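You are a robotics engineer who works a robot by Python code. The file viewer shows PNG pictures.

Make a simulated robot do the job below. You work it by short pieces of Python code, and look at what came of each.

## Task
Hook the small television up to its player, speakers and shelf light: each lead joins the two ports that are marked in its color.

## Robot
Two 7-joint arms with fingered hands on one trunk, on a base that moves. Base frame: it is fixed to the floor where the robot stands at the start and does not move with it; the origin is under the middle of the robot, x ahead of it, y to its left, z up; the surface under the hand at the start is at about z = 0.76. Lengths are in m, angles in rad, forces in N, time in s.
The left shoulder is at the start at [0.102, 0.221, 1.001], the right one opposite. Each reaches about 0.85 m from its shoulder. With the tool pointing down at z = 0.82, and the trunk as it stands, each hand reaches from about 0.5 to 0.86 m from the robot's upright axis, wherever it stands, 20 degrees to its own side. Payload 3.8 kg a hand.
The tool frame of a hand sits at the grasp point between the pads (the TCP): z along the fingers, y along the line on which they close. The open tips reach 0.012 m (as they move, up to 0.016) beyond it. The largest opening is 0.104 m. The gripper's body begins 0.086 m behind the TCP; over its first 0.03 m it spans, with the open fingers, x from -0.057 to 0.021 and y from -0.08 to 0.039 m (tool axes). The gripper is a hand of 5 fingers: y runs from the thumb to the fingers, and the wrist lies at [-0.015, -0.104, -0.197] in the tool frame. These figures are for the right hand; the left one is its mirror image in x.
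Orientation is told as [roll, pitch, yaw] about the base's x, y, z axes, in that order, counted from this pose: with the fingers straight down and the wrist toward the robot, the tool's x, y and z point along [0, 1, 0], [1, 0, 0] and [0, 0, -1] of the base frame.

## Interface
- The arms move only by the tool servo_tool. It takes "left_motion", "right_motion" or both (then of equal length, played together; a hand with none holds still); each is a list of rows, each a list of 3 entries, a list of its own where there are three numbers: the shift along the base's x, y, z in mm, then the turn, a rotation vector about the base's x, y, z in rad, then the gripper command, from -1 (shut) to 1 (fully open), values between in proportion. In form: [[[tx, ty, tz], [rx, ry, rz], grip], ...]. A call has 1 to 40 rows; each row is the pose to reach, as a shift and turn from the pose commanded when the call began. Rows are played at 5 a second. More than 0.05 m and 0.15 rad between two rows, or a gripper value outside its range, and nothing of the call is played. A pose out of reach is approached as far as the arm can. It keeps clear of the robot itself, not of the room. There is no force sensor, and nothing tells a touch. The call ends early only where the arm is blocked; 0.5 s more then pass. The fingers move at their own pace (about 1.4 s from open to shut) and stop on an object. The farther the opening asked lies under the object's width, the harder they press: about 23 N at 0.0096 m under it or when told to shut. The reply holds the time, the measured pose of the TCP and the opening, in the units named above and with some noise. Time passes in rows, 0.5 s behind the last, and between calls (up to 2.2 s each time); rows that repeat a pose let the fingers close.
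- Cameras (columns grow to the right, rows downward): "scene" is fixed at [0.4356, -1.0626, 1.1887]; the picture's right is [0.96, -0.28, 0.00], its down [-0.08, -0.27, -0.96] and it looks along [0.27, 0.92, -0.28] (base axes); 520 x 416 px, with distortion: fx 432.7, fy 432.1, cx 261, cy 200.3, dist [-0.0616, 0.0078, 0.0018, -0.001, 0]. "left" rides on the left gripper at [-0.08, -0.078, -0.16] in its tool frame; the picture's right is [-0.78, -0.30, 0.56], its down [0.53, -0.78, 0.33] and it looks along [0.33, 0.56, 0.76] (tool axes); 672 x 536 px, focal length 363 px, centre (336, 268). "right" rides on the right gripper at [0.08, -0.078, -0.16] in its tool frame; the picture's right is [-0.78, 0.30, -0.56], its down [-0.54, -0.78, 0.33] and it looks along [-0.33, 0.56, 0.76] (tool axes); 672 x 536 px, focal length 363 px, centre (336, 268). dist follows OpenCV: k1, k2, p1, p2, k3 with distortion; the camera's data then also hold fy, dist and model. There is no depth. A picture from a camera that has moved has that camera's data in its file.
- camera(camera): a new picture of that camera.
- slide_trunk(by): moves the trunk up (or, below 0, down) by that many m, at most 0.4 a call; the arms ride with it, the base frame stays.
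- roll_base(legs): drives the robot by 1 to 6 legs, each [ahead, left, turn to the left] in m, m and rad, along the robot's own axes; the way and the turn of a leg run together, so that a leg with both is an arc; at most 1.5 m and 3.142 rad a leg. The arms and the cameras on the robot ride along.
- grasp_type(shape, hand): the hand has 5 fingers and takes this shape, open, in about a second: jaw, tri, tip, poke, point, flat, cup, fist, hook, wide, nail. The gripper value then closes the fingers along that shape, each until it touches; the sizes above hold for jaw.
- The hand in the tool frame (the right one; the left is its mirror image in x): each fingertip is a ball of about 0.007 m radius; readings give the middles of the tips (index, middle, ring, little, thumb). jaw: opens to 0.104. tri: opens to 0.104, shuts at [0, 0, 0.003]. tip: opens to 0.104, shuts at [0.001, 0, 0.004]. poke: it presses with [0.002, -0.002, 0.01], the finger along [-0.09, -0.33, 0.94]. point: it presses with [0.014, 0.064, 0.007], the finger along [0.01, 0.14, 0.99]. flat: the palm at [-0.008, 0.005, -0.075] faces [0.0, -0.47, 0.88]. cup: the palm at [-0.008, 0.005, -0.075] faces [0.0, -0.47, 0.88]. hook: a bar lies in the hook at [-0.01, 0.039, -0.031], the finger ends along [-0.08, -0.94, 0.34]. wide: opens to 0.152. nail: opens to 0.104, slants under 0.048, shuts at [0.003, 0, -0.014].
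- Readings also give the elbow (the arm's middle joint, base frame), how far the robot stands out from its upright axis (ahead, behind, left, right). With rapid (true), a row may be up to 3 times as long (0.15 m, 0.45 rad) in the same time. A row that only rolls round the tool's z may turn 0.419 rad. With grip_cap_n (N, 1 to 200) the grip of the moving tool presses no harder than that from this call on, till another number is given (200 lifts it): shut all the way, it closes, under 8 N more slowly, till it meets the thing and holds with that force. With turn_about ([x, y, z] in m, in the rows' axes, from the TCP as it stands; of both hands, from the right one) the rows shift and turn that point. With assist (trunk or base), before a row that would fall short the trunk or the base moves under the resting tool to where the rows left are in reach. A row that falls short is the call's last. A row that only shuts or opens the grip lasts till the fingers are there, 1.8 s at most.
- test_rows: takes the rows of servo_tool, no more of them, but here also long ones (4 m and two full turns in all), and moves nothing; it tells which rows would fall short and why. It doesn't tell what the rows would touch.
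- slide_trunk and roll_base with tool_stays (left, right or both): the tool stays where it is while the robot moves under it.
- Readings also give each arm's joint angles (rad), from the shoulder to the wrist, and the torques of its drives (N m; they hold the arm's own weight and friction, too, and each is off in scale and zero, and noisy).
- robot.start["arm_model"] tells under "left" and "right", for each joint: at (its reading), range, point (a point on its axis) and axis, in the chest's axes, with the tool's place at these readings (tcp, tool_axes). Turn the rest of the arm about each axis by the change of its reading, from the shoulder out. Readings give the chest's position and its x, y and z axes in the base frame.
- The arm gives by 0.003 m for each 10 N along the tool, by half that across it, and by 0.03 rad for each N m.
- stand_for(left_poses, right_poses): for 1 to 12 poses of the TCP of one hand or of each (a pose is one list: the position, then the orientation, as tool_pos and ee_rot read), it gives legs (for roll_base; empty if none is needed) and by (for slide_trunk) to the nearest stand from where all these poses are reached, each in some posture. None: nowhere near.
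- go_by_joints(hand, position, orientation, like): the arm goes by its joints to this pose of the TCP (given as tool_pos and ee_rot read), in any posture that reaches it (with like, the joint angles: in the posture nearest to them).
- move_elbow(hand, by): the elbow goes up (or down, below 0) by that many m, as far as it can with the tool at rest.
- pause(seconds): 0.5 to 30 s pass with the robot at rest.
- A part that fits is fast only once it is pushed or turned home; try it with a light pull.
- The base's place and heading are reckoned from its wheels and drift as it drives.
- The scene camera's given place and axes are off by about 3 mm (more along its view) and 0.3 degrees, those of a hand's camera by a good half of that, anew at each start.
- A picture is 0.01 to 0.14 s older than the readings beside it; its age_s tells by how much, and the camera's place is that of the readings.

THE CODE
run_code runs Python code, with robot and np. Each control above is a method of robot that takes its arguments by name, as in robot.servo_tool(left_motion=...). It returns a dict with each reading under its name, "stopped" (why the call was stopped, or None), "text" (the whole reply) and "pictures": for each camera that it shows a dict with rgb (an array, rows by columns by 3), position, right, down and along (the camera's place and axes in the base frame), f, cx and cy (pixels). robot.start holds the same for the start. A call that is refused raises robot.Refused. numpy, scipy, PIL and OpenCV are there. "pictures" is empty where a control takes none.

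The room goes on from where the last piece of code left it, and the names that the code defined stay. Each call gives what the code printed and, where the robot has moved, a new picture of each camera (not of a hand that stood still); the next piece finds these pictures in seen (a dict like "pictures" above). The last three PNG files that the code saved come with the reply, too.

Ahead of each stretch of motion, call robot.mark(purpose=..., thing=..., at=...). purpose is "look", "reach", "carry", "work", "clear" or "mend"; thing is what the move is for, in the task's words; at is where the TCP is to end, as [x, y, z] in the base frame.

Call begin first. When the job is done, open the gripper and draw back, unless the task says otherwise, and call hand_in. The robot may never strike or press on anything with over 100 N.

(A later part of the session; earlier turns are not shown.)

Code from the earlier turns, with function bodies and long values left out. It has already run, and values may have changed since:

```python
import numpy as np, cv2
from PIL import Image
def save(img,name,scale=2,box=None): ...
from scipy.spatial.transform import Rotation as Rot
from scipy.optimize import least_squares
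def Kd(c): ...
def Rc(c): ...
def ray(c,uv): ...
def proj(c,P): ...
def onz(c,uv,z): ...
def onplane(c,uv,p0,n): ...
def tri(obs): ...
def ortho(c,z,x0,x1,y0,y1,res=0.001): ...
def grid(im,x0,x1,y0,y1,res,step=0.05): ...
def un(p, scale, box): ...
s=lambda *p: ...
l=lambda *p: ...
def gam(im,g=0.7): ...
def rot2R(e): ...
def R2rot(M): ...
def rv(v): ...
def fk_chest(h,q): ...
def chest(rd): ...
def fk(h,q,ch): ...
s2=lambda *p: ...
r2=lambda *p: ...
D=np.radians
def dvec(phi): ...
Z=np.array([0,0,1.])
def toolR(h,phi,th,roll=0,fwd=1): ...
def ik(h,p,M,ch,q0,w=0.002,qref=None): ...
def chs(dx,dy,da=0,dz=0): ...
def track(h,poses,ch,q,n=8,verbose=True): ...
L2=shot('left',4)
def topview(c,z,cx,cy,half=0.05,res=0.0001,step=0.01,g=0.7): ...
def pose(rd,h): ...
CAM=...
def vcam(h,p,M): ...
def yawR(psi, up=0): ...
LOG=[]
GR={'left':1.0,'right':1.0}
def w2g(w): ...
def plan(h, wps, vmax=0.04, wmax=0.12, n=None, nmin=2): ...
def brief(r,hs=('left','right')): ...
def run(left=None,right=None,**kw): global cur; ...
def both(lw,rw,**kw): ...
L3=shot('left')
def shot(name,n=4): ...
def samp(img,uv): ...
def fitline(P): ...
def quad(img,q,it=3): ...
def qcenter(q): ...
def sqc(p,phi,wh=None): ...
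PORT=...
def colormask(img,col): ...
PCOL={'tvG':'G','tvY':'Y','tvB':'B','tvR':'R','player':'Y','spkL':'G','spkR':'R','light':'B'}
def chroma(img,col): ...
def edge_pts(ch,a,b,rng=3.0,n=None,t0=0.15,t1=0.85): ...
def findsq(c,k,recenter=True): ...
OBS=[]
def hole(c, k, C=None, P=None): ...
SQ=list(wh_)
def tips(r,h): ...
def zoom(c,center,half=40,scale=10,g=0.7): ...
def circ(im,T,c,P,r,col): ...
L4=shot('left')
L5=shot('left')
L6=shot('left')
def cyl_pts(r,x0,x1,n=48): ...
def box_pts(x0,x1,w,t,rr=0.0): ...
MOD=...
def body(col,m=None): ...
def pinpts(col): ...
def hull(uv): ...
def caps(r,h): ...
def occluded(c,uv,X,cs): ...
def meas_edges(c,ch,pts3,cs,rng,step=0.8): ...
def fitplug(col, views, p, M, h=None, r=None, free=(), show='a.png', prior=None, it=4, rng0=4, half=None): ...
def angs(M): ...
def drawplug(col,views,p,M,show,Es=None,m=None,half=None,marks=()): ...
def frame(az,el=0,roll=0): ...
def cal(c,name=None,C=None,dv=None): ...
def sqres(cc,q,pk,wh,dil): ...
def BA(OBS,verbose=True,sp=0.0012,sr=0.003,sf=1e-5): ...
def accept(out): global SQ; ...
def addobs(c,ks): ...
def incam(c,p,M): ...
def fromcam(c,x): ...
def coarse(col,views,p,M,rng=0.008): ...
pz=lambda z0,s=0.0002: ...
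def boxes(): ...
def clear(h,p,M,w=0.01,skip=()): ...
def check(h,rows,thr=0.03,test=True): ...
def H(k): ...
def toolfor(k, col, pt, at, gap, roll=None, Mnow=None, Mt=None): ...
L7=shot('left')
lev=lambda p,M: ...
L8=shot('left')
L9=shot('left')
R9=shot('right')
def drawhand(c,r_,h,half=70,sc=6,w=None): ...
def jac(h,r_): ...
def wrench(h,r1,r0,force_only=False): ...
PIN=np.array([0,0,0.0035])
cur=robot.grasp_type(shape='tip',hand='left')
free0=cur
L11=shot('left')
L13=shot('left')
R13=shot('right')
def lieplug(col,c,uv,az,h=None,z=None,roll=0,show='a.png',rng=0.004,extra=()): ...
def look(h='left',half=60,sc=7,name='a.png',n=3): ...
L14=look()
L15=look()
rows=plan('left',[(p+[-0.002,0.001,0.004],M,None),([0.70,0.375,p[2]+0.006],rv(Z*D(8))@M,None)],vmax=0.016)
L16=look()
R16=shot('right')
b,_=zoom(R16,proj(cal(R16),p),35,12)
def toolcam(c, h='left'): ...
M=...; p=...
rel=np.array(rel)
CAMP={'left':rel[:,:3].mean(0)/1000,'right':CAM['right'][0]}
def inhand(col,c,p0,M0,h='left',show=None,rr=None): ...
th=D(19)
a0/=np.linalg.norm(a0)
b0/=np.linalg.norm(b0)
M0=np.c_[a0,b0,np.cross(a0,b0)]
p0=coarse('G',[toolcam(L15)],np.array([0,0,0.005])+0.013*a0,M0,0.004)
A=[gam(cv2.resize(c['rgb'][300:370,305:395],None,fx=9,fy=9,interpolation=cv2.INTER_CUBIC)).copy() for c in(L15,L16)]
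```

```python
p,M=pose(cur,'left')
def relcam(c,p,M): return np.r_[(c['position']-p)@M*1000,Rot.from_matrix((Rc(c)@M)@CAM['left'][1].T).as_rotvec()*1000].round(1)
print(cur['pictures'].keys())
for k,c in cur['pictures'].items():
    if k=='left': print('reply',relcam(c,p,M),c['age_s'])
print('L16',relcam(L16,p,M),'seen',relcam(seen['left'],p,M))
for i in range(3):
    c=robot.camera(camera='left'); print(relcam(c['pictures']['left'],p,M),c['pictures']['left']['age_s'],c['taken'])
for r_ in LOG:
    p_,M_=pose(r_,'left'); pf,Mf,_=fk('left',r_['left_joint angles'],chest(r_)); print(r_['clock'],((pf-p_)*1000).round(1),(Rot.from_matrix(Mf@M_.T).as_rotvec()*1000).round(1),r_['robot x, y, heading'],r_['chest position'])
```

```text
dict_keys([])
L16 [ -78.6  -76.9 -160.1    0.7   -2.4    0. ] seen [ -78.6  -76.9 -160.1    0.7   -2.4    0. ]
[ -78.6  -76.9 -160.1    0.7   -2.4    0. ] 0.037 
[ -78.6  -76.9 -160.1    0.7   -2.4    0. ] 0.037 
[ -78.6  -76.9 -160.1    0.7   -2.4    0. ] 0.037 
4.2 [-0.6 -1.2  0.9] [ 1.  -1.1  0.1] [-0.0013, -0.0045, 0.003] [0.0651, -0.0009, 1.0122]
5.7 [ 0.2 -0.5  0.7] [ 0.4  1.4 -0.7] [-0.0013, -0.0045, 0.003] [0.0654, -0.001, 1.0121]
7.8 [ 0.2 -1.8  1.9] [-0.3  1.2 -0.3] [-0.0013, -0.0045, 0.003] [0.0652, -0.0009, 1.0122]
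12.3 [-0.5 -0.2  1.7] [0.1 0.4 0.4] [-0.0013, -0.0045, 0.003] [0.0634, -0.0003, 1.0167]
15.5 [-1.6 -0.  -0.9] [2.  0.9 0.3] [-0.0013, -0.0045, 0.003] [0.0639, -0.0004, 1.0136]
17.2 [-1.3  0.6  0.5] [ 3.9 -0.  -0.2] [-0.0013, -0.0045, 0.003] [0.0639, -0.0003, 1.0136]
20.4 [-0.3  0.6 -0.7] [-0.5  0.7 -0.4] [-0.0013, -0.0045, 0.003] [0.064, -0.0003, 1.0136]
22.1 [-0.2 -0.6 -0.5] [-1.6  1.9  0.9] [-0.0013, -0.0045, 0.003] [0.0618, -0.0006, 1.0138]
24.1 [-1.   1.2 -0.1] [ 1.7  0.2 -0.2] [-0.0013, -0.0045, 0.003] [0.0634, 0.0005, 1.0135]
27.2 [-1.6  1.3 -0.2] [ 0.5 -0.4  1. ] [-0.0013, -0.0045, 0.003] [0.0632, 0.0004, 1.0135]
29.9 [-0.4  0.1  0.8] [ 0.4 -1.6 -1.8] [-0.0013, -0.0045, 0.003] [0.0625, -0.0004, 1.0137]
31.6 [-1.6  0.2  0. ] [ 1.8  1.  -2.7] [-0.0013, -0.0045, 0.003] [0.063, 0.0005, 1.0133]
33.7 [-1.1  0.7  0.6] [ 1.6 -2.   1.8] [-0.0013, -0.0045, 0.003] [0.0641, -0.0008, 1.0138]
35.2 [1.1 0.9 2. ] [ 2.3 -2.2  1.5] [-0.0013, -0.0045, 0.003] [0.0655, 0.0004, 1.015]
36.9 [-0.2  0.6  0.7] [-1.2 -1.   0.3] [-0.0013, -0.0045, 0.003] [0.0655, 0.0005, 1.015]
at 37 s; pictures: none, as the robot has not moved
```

```python
CAMP['left']=np.array([-0.080,-0.0783,-0.1603])
def tpose(c,h):
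    # tool pose at rest, from the hand camera's stated pose
    M=Rc(c).T@CAM[h][1]; u,s_,vt=np.linalg.svd(M); M=u@vt
    return c['position']-M@CAMP[h],M
addobs(L16,['spkL']); addobs(L13,['spkL']); accept(BA(OBS,verbose=False)); print(PORT['spkL'],L16['dv']*1000)
pt,Mt=inhand('G',L16,p0,M0,rr=lambda p,M:np.r_[[(np.degrees(np.arcsin(M[2,0]))-21)/2]*2,[((p-0.0125*M[:,0])[2]-0.0055)/0.001]*3]); at=Mt[:,0]; print(pt,at)
robot.mark(purpose='carry',thing='green lead',at=[0.755,0.339,0.803])
p,M=pose(cur,'left')
pe,Me=toolfor('spkL','G',pt,at,0.006,Mnow=M,roll=-12); print(pe,R2rot(Me))
rows=plan('left',[(p+[0.006,-0.01,0.018],None,None),(pe,Me,None)][1:],vmax=0.02); check('left',rows,test=False)
run(rows); print(cur['left_fingertips'])
def pair(k,ha=45,hb=20,h='left',n=3):
    o='right' if h=='left' else 'left'; A=shot(h,n); B=shot(o,n+1)
    a,_=zoom(A,proj(cal(A),H(k)-0.015*dvec(PORT[k][1])),ha,max(1,400//ha)); b,_=zoom(B,proj(cal(B),H(k)-0.01*dvec(PORT[k][1])),hb,max(1,400//hb))
    Image.fromarray(np.hstack([cv2.resize(x,(800,800)) for x in(a,b)])).save('c.png'); return A,B
L17,R17=pair('spkL',60,20)
```

```text
left spkL 0.06 [-1.   1.7 -1.   2.9 -0.8  2.5 -0.5  1.8]
left spkL 0.04 [ 0.1 -2.9  0.1 -3.4  0.1 -2.5  0.1 -2.7]
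[array([0.7699, 0.3399, 0.798 ]), np.float64(4.575833351251849)] [ 0.5511 -0.8885  0.2409 -0.0431  1.6335 -0.3675]
plug [-0.0112  0.0017  0.0101] az 167.8 el 21.9 roll 179.7 n [81] med res 0.08 px sd mm [0.39 0.37 0.77] deg [0.9 1.6 1. ] {}
[-0.0112  0.0017  0.0101] [-0.9072  0.196   0.3723]
[0.7356 0.3391 0.8047] [-0.4199  0.1511  1.4511]
6 rows; clearance {'player': (0.0205, 'part', 4, 'row', 0), 'spkL': (0.0171, 'part', 23, 'row', 0), 'table': (0.0076, 'part', 0, 'row', 0)}
t 38.5 stopped None
left [0.7352 0.3384 0.8046] [-0.421  0.152  1.45 ] w 0.0166 q [ 1.97  0.78 -1.71  1.28 -2.11  1.39 -0.94] tau [15.29 -1.15  7.85 -0.57 -0.76 -0.04  0.05]
["left joints allow a turn about the tool's z of: [1.396, -0.873]"]
[[-0.001, 0.0112, 0.0028], [0.0082, -0.0036, -0.0576], [0.0247, -0.0049, -0.0638], [0.0376, -0.006, -0.0697], [-0.0008, -0.011, 0.0021]]
at 39 s; pictures: scene, left, c.png
```

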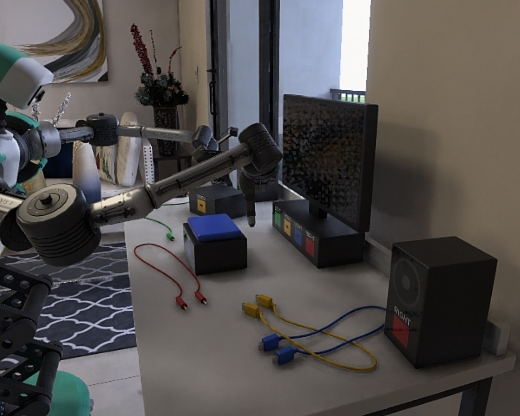

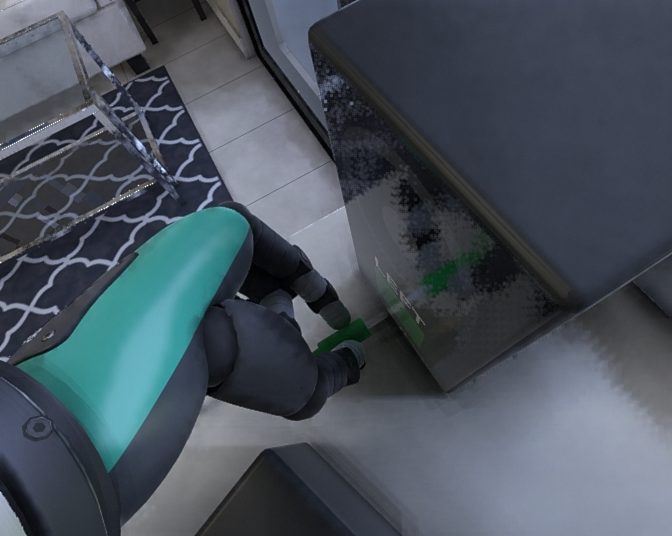

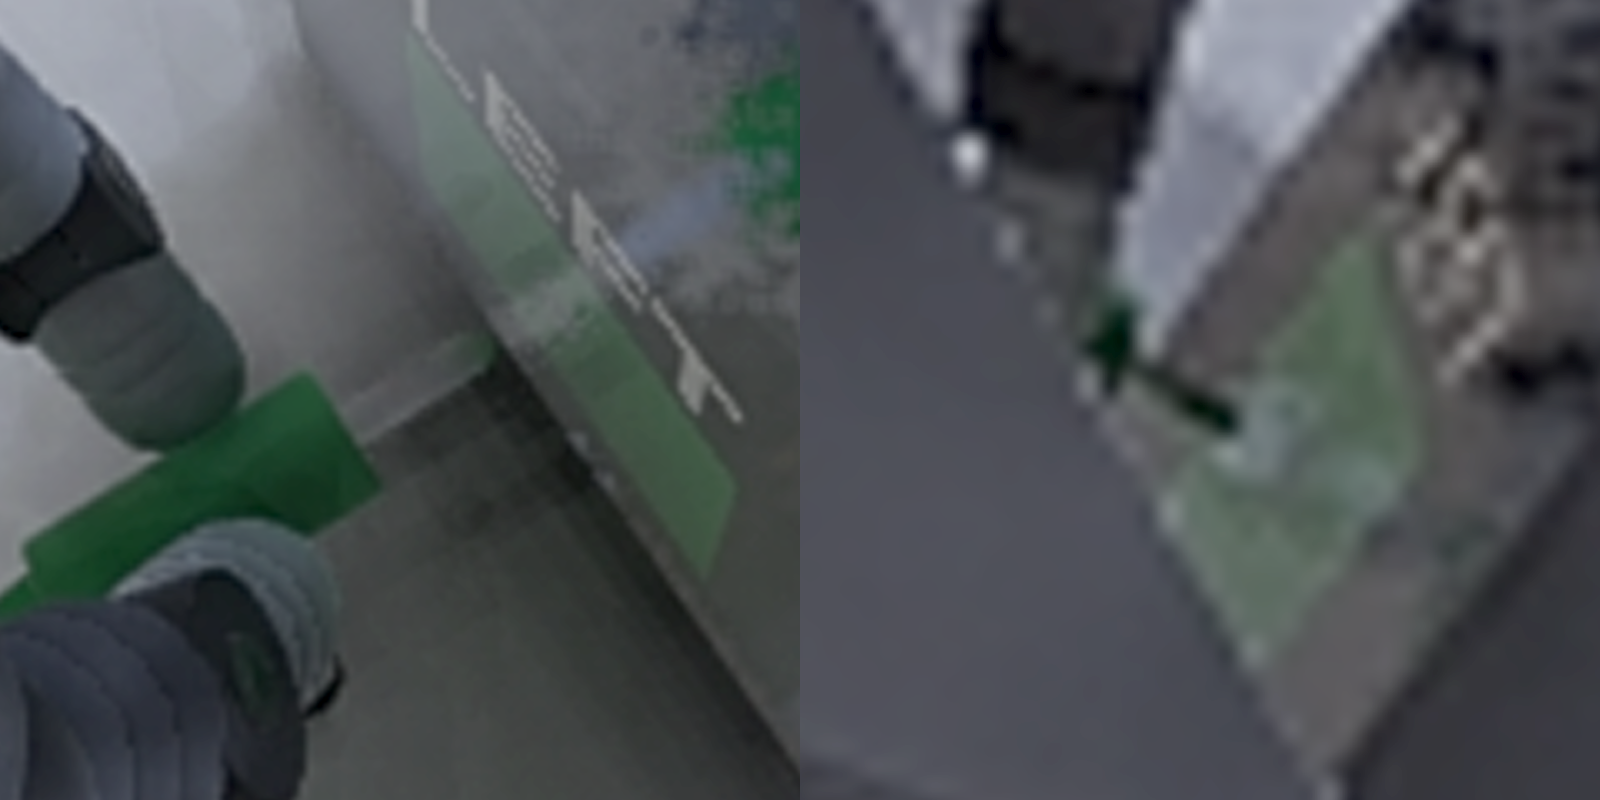

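```python
def loc(c,ks,sp=0.001,sr=0.002,sig=0.15,recenter=True,verbose=True):
    c.pop('dv',None); qs=[findsq(c,k,recenter) for k in ks]
    f=lambda d:np.r_[np.concatenate([sqres(cal(c,dv=d),q,PORT[k],SQ,0.12) for k,(q,e) in zip(ks,qs)])/sig,d[:3]/sp,d[3:]/sr]
    s=least_squares(f,np.zeros(6),x_scale=1e-3,loss='soft_l1',f_scale=2); c['dv']=s.x
    if verbose: print(c['name'],'dv',(s.x*1000).round(1),'res',(s.fun[:-6]*sig).round(2),'e',[round(e,2) for q,e in qs])
    return cal(c)
def overlay(cs,k,col=None,p=None,M=None,halfs=(45,16),name='a.png',g=0.6,lines=True):
    out=[]
    for c,hh in zip(cs,halfs):
        sc=max(1,400//hh); im,T=zoom(c,proj(c,H(k)-0.010*dvec(PORT[k][1])),hh,sc,g)
        pl=lambda P,cc:cv2.polylines(im,[np.round(T(proj(c,P))*16).astype(np.int32)],True,cc,1,cv2.LINE_AA,4)
        pl(sqc(*PORT[k]),(255,255,0)); u=dvec(PORT[k][1]+90); a=np.linspace(0,2*np.pi,30)
        if PCOL[k] in 'GR': pl(H(k)+0.0021*(np.outer(np.cos(a),u)+np.outer(np.sin(a),Z)),(0,255,255))
        else: pl(sqc(H(k),PORT[k][1],[0.0152 if PCOL[k]=='Y' else 0.013,0.0057]),(0,255,255))
        if lines:
            for t in np.arange(0.002,0.04,0.002): cv2.circle(im,tuple(np.round(T(proj(c,H(k)-t*dvec(PORT[k][1])))).astype(int).tolist()),1,(0,255,255),-1)
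        if p is not None:
            for pts,cc in((body(col),(255,255,255)),(pinpts(col),(255,0,255))):
                P,_,_=hull(proj(c,p+pts@M.T)); cv2.polylines(im,[np.round(T(P)*16).astype(np.int32)],True,cc,1,cv2.LINE_AA,4)
        out.append(cv2.resize(im,(800,800)))
    Image.fromarray(np.hstack(out)).save(name)
def report(k,col,p,M):
    d=dvec(PORT[k][1]); u=dvec(PORT[k][1]+90); tip=p+MOD[col]['pin']*M[:,0]-H(k); a=angs(M)
    print('tip: gap %.2f left %.2f up %.2f mm; yaw %.1f pitch %.1f roll %.1f'%(-tip@d*1000,tip@u*1000,tip[2]*1000,a[0]-PORT[k][1],a[1],a[2]))
cl=loc(L17,['spkL']); cr=loc(R17,['spkL']); loc(R9,['spkL']);loc(R13,['spkL'])
p,M=tpose(L17,'left'); pp=p+M@pt; PM=frame(4.6)
pp,PM=fitplug('G',[cl],pp,PM,'left',cur,show=None,prior=lambda p,M:np.r_[[M[2,0]/0.03]*2,[(p[2]-pp[2])/0.001]*3])
report('spkL','G',pp,PM); overlay([cl,cr],'spkL','G',pp,PM)
```

```text
left dv [ 0.2 -0.3 -0.1  0.6  1.8 -0.7] res [-0.09 -0.01  0.03 -0.11 -0.02  0.03 -0.21  0.14] e [np.float64(0.09)]
right dv [ 0.   0.3 -0.4  0.7  1.3 -0.4] res [-0.5  -0.08 -2.39  0.06 -0.67  0.03 -1.04 -0.06] e [np.float64(0.08)]
right dv [ 0.3  0.6 -0.3  1.6  0.6 -0.7] res [-0.48 -0.06 -2.36 -0.03 -0.65 -0.02 -0.92  0.01] e [np.float64(0.04)]
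right dv [-0.   0.3 -0.4  0.9  1.3 -0.6] res [-0.48 -0.06 -2.46  0.06 -0.67  0.08 -0.97  0.  ] e [np.float64(0.06)]
plug [0.7494 0.3393 0.7989] az 4.4 el 0.4 roll -0.0 n [52] med res 0.06 px sd mm [0.15 0.21 0.81] deg [0.9 1.6 0.6] {}
tip: gap 6.46 left 0.97 up -0.79 mm; yaw -0.2 pitch 0.4 roll -0.0
at 39 s; pictures: a.png
```

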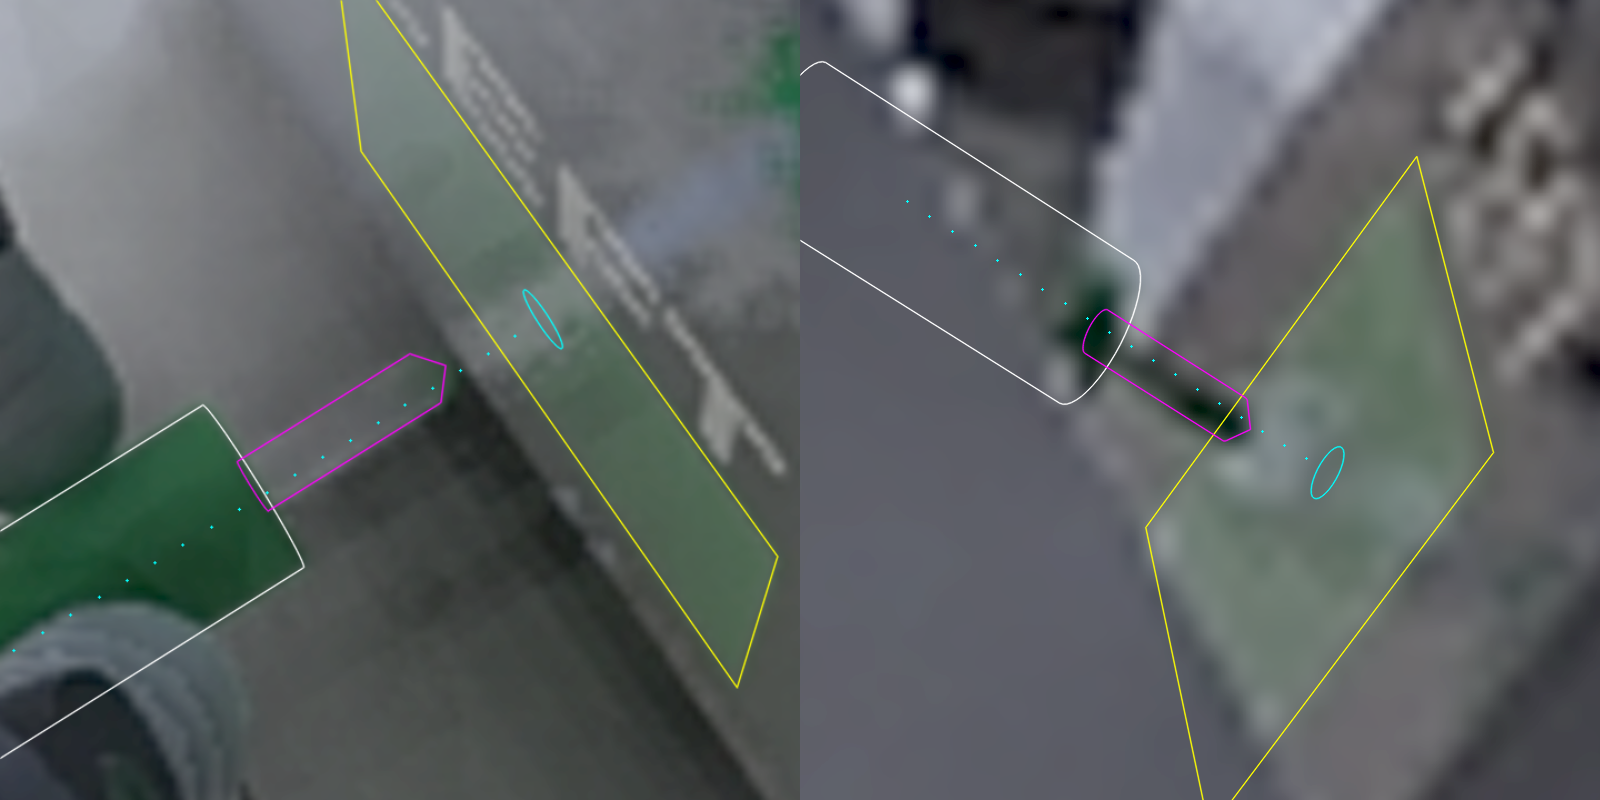

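```python
def nudge(h,k,steps,g=None,rot=None,**kw):
    # steps: cumulative (forward, left, up) in mm in the port's axes
    d=dvec(PORT[k][1]); u=dvec(PORT[k][1]+90); rows=[]
    for i,s_ in enumerate(steps):
        w=[0,0,0] if rot is None else [float(a) for a in np.array(rot)*min(1,(i+1)/2)]
        rows.append([[float(a) for a in d*s_[0]+u*s_[1]+Z*s_[2]],w,GR[h] if g is None else g])
    return run(**{h:rows},**kw)
robot.mark(purpose='work',thing='green lead into the left speaker',at=[0.756,0.339,0.805])
pre=cur
nudge('left','spkL',[(2.5,-0.9,0.9),(5,-0.9,0.9),(7.3,-0.9,0.9),(9.5,-0.9,0.9)]); print(cur['left_fingertips'],wrench('left',cur,pre,True))
L18,R18=pair('spkL',60,20)
cl=loc(L18,['spkL']); cr=loc(R18,['spkL'])
p,M=tpose(L18,'left'); print((p-tpose(L17,'left')[0])*1000)
pp=fromcam(cl,incam(cal(L17),pp,PM))[0]
pp,PM=fitplug('G',[cl],pp,PM,'left',cur,show=None,prior=lambda p,M:np.r_[[M[2,0]/0.03]*2,[(p[2]-pp[2])/0.001]*3])
report('spkL','G',pp,PM); overlay([cl,cr],'spkL','G',pp,PM)
```

```text
t 39.6 stopped None
left [0.7441 0.3397 0.806 ] [-0.421  0.152  1.451] w 0.0166 q [ 1.97  0.74 -1.71  1.23 -2.11  1.38 -0.96] tau [16.03 -1.06  7.01 -0.56 -0.75 -0.2   0.  ]
["left joints allow a turn about the tool's z of: [1.396, -0.698]"]
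[[-0.001, 0.0112, 0.0028], [0.0082, -0.0036, -0.0576], [0.0247, -0.0049, -0.0638], [0.0376, -0.006, -0.0697], [-0.0008, -0.011, 0.0021]] [-0.9929 -0.0288  0.9167]
left dv [ 1.1 -0.4 11.5  1.4  0.8 -5.1] res [ 0.07  1.58 -0.21  0.1  -0.24 -0.17 -0.27  0.55] e [np.float64(0.21)]
right dv [ 0.1  0.3 -0.5  0.2  1.6 -0.8] res [-0.6  -0.01 -2.58 -0.61 -0.69 -0.12 -1.38  0.24] e [np.float64(0.09)]
[8.3797 1.2746 1.4489]
plug [0.759  0.3446 0.7895] az 2.3 el 0.9 roll 0.0 n [58] med res 0.05 px sd mm [0.18 0.21 0.83] deg [0.9 2.  0.6] {}
tip: gap -3.52 left 4.93 up -10.13 mm; yaw -2.3 pitch 0.9 roll 0.0
at 40 s; pictures: scene, left, c.png, a.png
```

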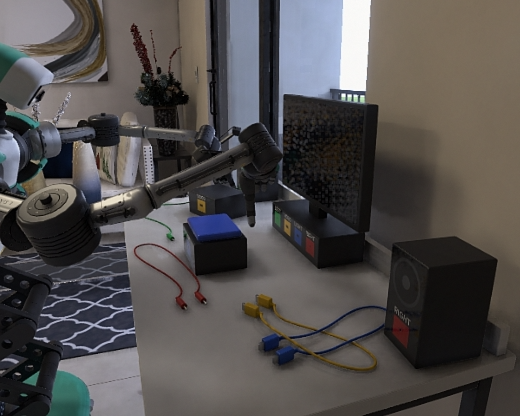

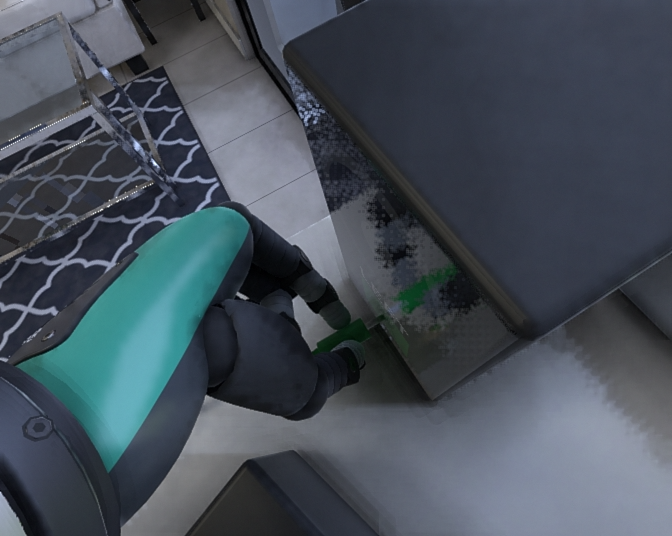

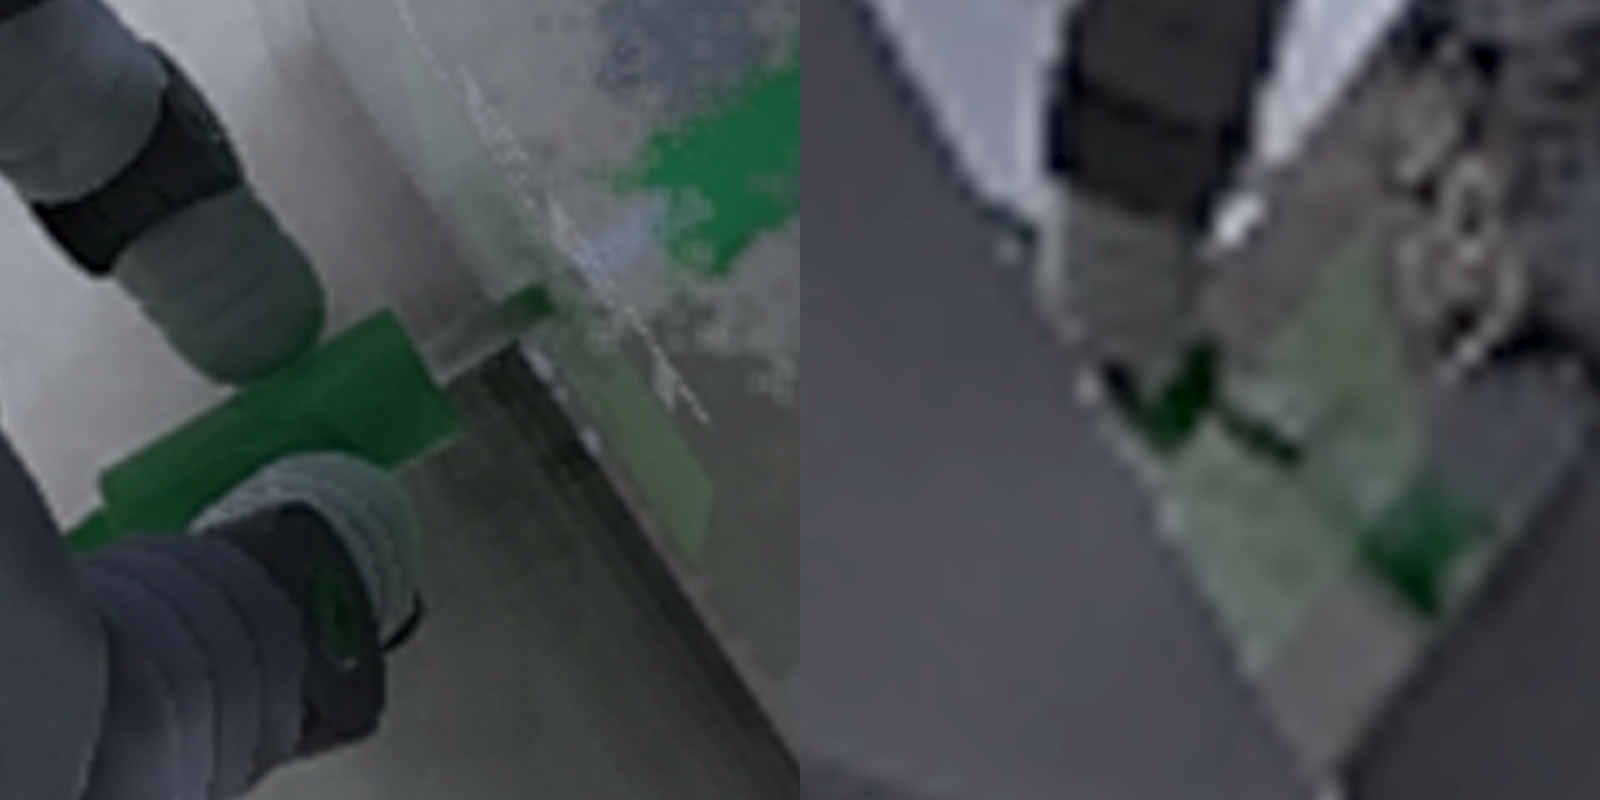

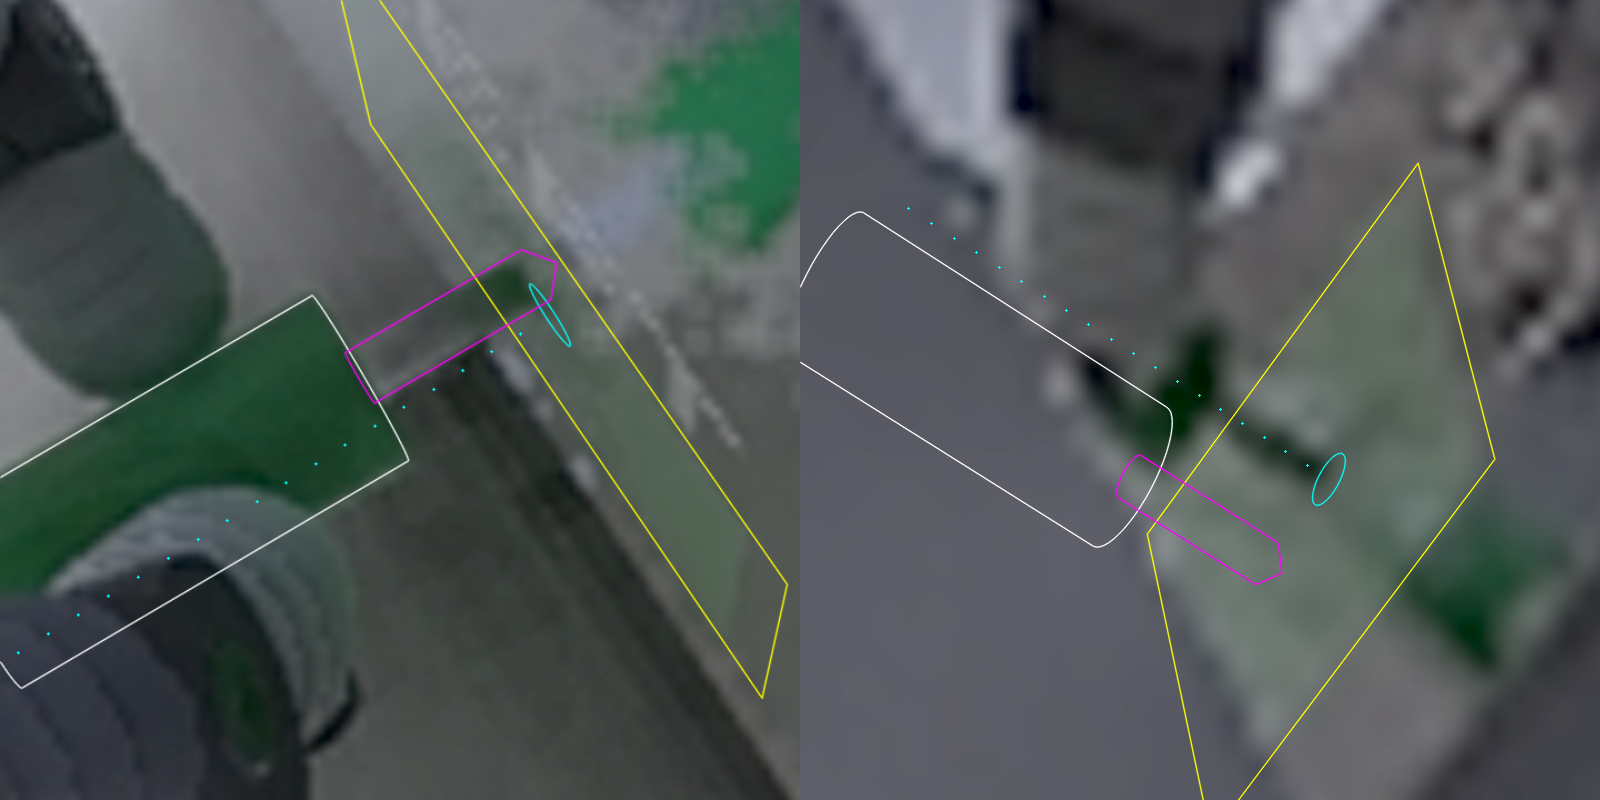

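```python
L18.pop('dv')
nudge('left','spkL',[(3,0,0),(6,0,0),(9,0,0),(11,0,0),(12.5,0,0)],grip_cap_n=10); print(cur['left_fingertips'],wrench('left',cur,pre,True))
L19,R19=pair('spkL',50,20)
print((tpose(L19,'left')[0]-tpose(L17,'left')[0])*1000)
```

```text
t 41.1 stopped None
left [0.7557 0.3403 0.8079] [-0.421  0.154  1.45 ] w 0.0078 q [ 1.96  0.7  -1.7   1.14 -2.1   1.36 -1.  ] tau [14.97 -0.88  5.67 -0.56 -0.63 -0.36  0.05]
["left joints allow a turn about the tool's z of: [1.396, -0.698]"]
[[-0.0024, 0.0066, 0.0034], [0.0082, -0.004, -0.0536], [0.0246, -0.0054, -0.061], [0.0366, -0.0063, -0.0673], [0.0, -0.0067, 0.0023]] [-3.1271 -0.4317  4.1516]
[21.481   1.5715  3.9621]
at 41 s; pictures: scene, left, c.png
```

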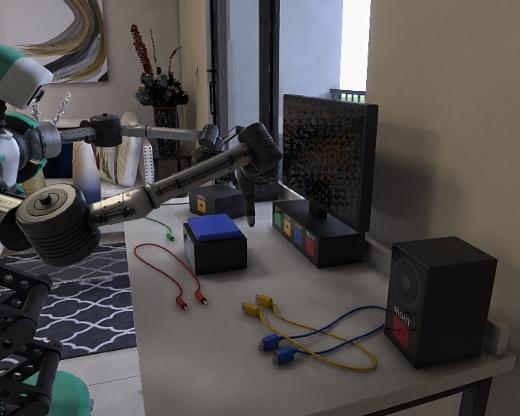

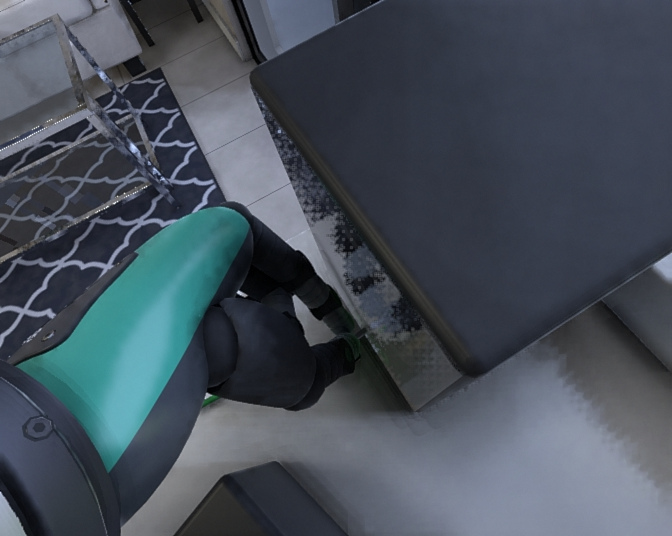

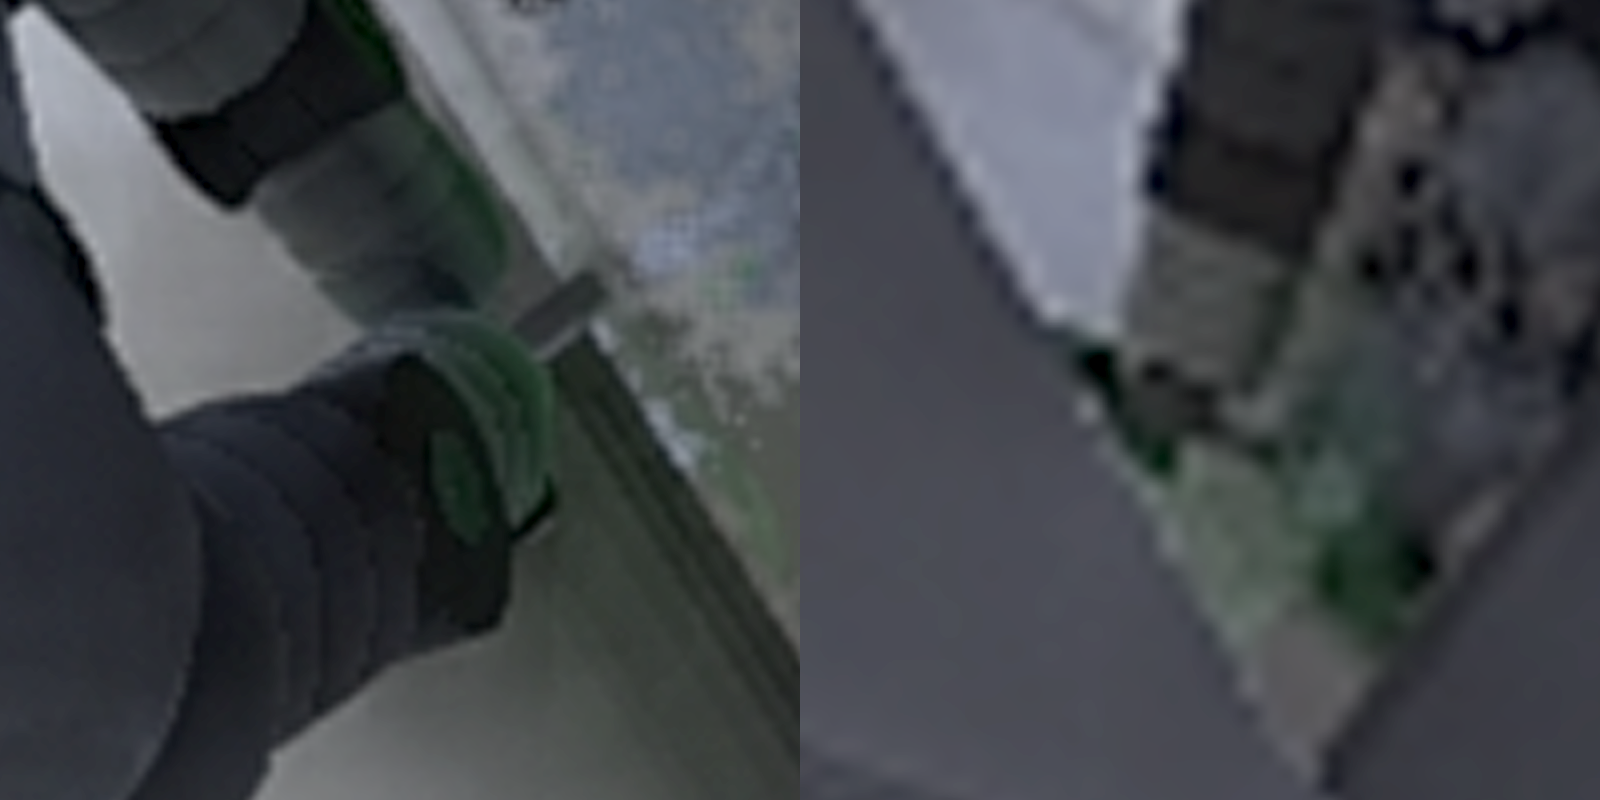

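```python
L19=shot('left',6); R19=shot('right',8)
A=[gam(cv2.resize(c['rgb'][285:385,295:405],None,fx=7,fy=7,interpolation=cv2.INTER_CUBIC),0.5) for c in(L18,L19)]
Image.fromarray(np.hstack(A)).save('a.png')
u=proj(cal(R17),H('spkL'))+[-6,-4]
Image.fromarray(np.hstack([zoom(c,u,16,18,0.55)[0] for c in(R17,R18,R19)])).save('b.png')
print(robot.test_rows(left_motion=[[[0,0,0],[0,0,0],-1]])['text'])
```

```text
every row is in reach
left fingertips at the last pose, as now bent (base frame): [[0.76, 0.347, 0.803], [0.728, 0.347, 0.852], [0.709, 0.347, 0.852], [0.697, 0.348, 0.853], [0.757, 0.334, 0.805]]
at 41 s; pictures: scene, a.png, b.png
```

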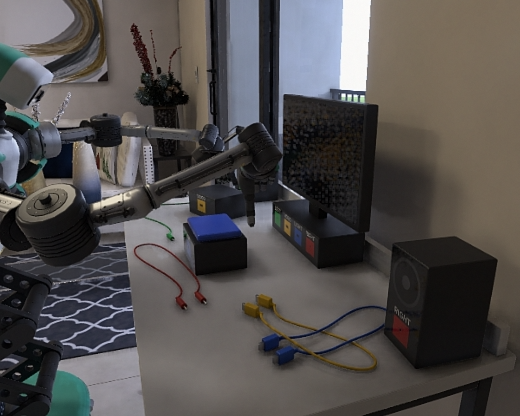

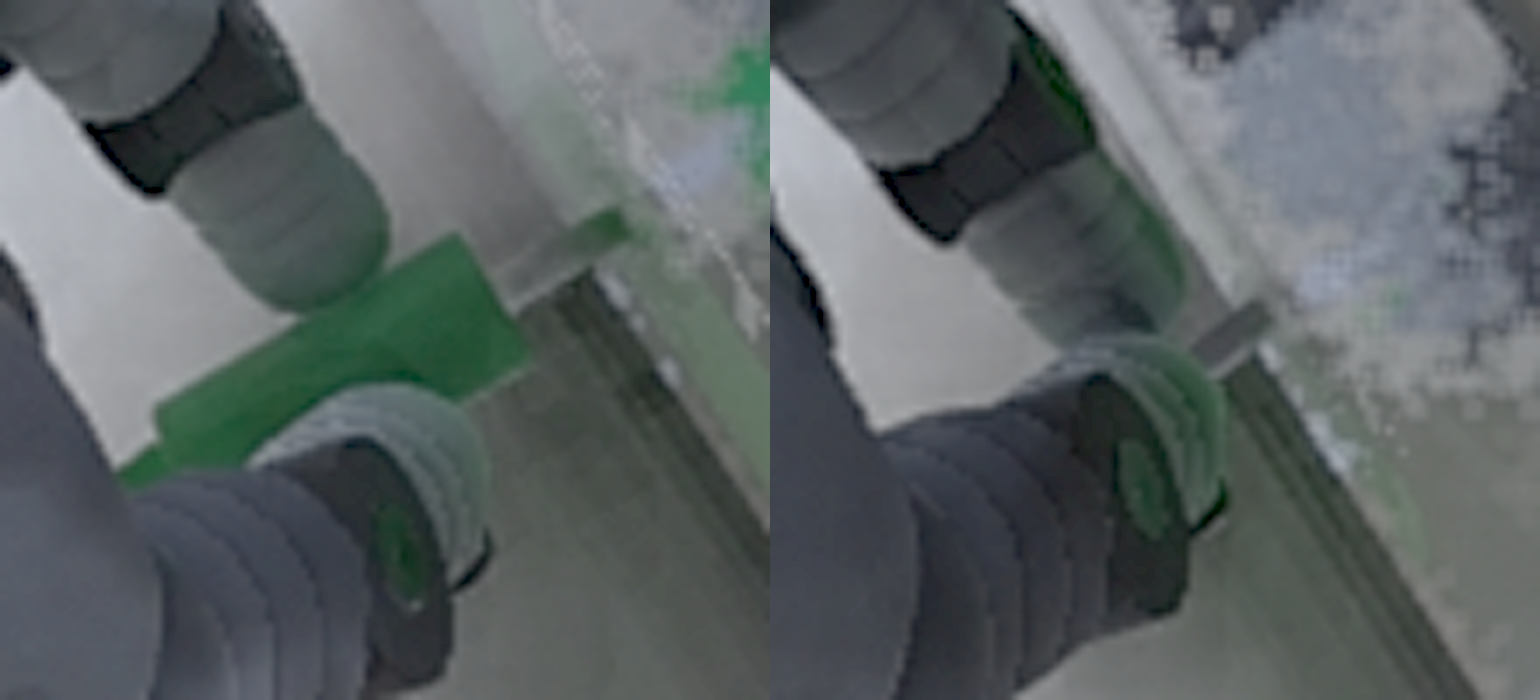

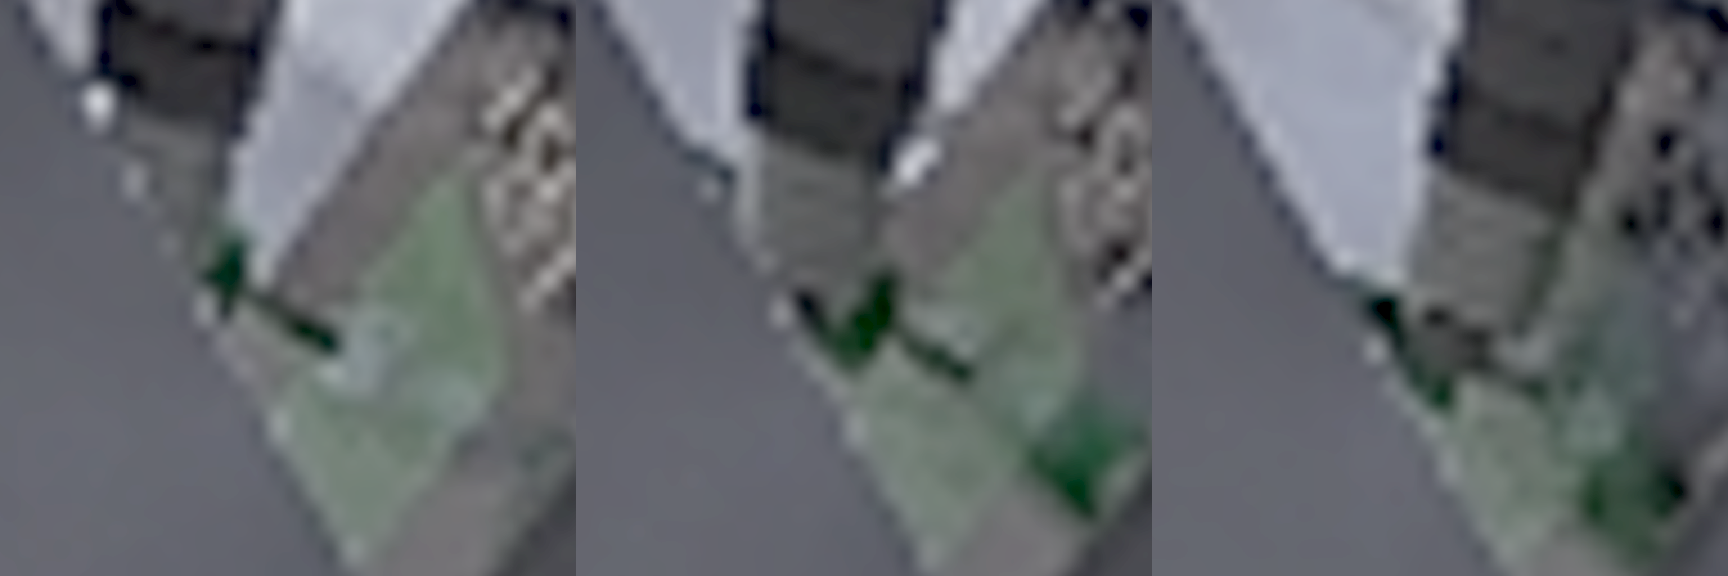

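```python
robot.mark(purpose='mend',thing='green lead into the left speaker',at=[0.735,0.339,0.80])
run([[[0,0,0.5],[0,0,0],w2g(0.026)],[[0,0,0.5],[0,0,0],w2g(0.026)]]); print(cur['left_fingertips'],wrench('left',cur,pre,True))
L20,R20=pair('spkL',60,20)
```

```text
t 42.7 stopped None
left [0.7566 0.3406 0.8063] [-0.419  0.154  1.45 ] w 0.0266 q [ 1.96  0.7  -1.7   1.14 -2.1   1.36 -1.  ] tau [16.64 -0.51  6.69 -0.23 -0.76  0.01 -0.05]
["left joints allow a turn about the tool's z of: [1.396, -0.698]"]
[[0.0005, 0.0205, 0.0041], [0.0085, -0.0052, -0.0481], [0.0249, -0.0083, -0.0562], [0.0373, -0.0083, -0.0626], [-0.0008, -0.0207, 0.0025]] [ 0.4036 -0.2194  0.1338]
at 43 s; pictures: scene, left, c.png
```

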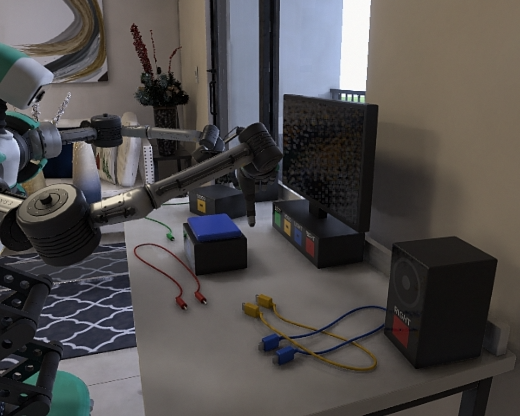

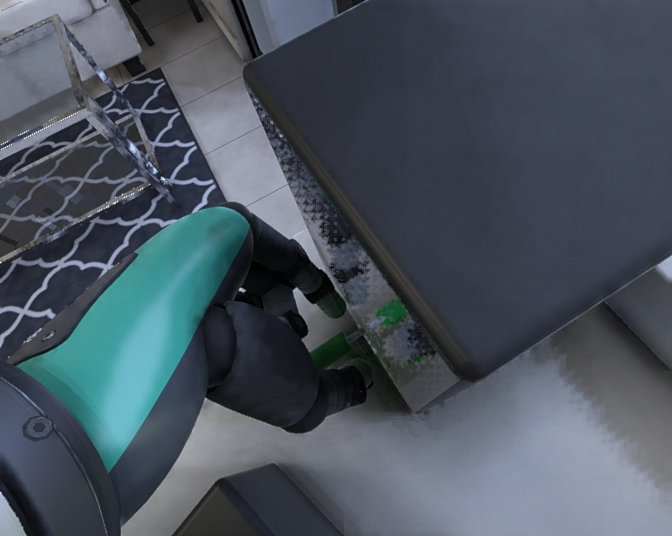

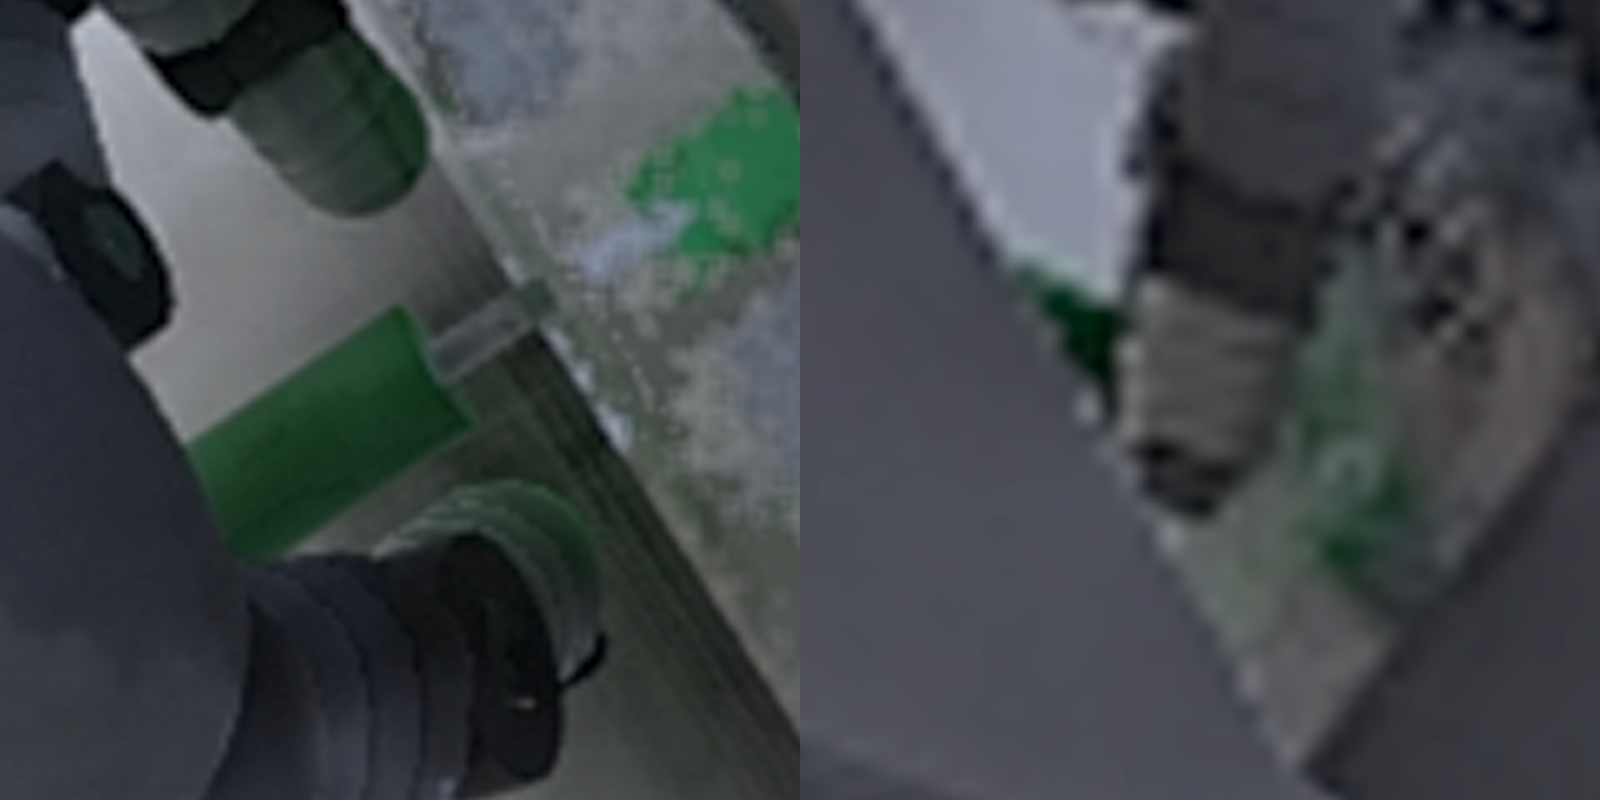

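```python
cl=cal(L20); d=dvec(PORT['spkL'][1])
p_=coarse('G',[cl],H('spkL')-0.011*d,frame(4.6),0.004)
pp,PM=fitplug('G',[cl],p_,frame(4.6),'left',cur,show='b.png',prior=lambda p,M:np.r_[[M[2,0]/0.03]*4,[(p[2]-0.7997)/0.0005]*20]); report('spkL','G',pp,PM)
Mn=toolR('left',4.6,30,-8); g=pp-0.018*d; g[2]=0.7988; pe=g-Mn@PIN
rows=plan('left',[(pe,Mn,None)],vmax=0.012,wmax=0.08); check('left',rows,test=False)
run(rows); print(pe,tips(cur,'left')[[0,4]])
L21,R21=pair('spkL',60,20)
```

```text
plug [0.7655 0.3411 0.7997] az 6.0 el 0.3 roll 0.0 n [61] med res 0.03 px sd mm [15.08  1.62  0.17] deg [0.9 1.3 0.5] {}
tip: gap -9.76 left 1.92 up -0.04 mm; yaw 1.5 pitch 0.3 roll 0.0
6 rows; clearance {'player': (0.0248, 'part', 17, 'row', 5), 'spkL': (0.001, 'part', 6, 'row', 0), 'table': (0.0272, 'part', 6, 'row', 5)}
t 44.3 stopped None
left [0.7458 0.3381 0.801 ] [-0.524  0.137  1.652] w 0.0266 q [ 1.97  0.7  -1.76  1.23 -2.17  1.44 -0.67] tau [15.74 -1.34  7.31 -1.26 -0.75  0.17 -0.02]
["left joints allow a turn about the tool's z of: [2.793, -1.047]"]
[0.7458 0.34   0.8018] [[0.7458 0.358  0.7944]
 [0.7494 0.3176 0.8021]]
at 44 s; pictures: scene, left, b.png, c.png
```

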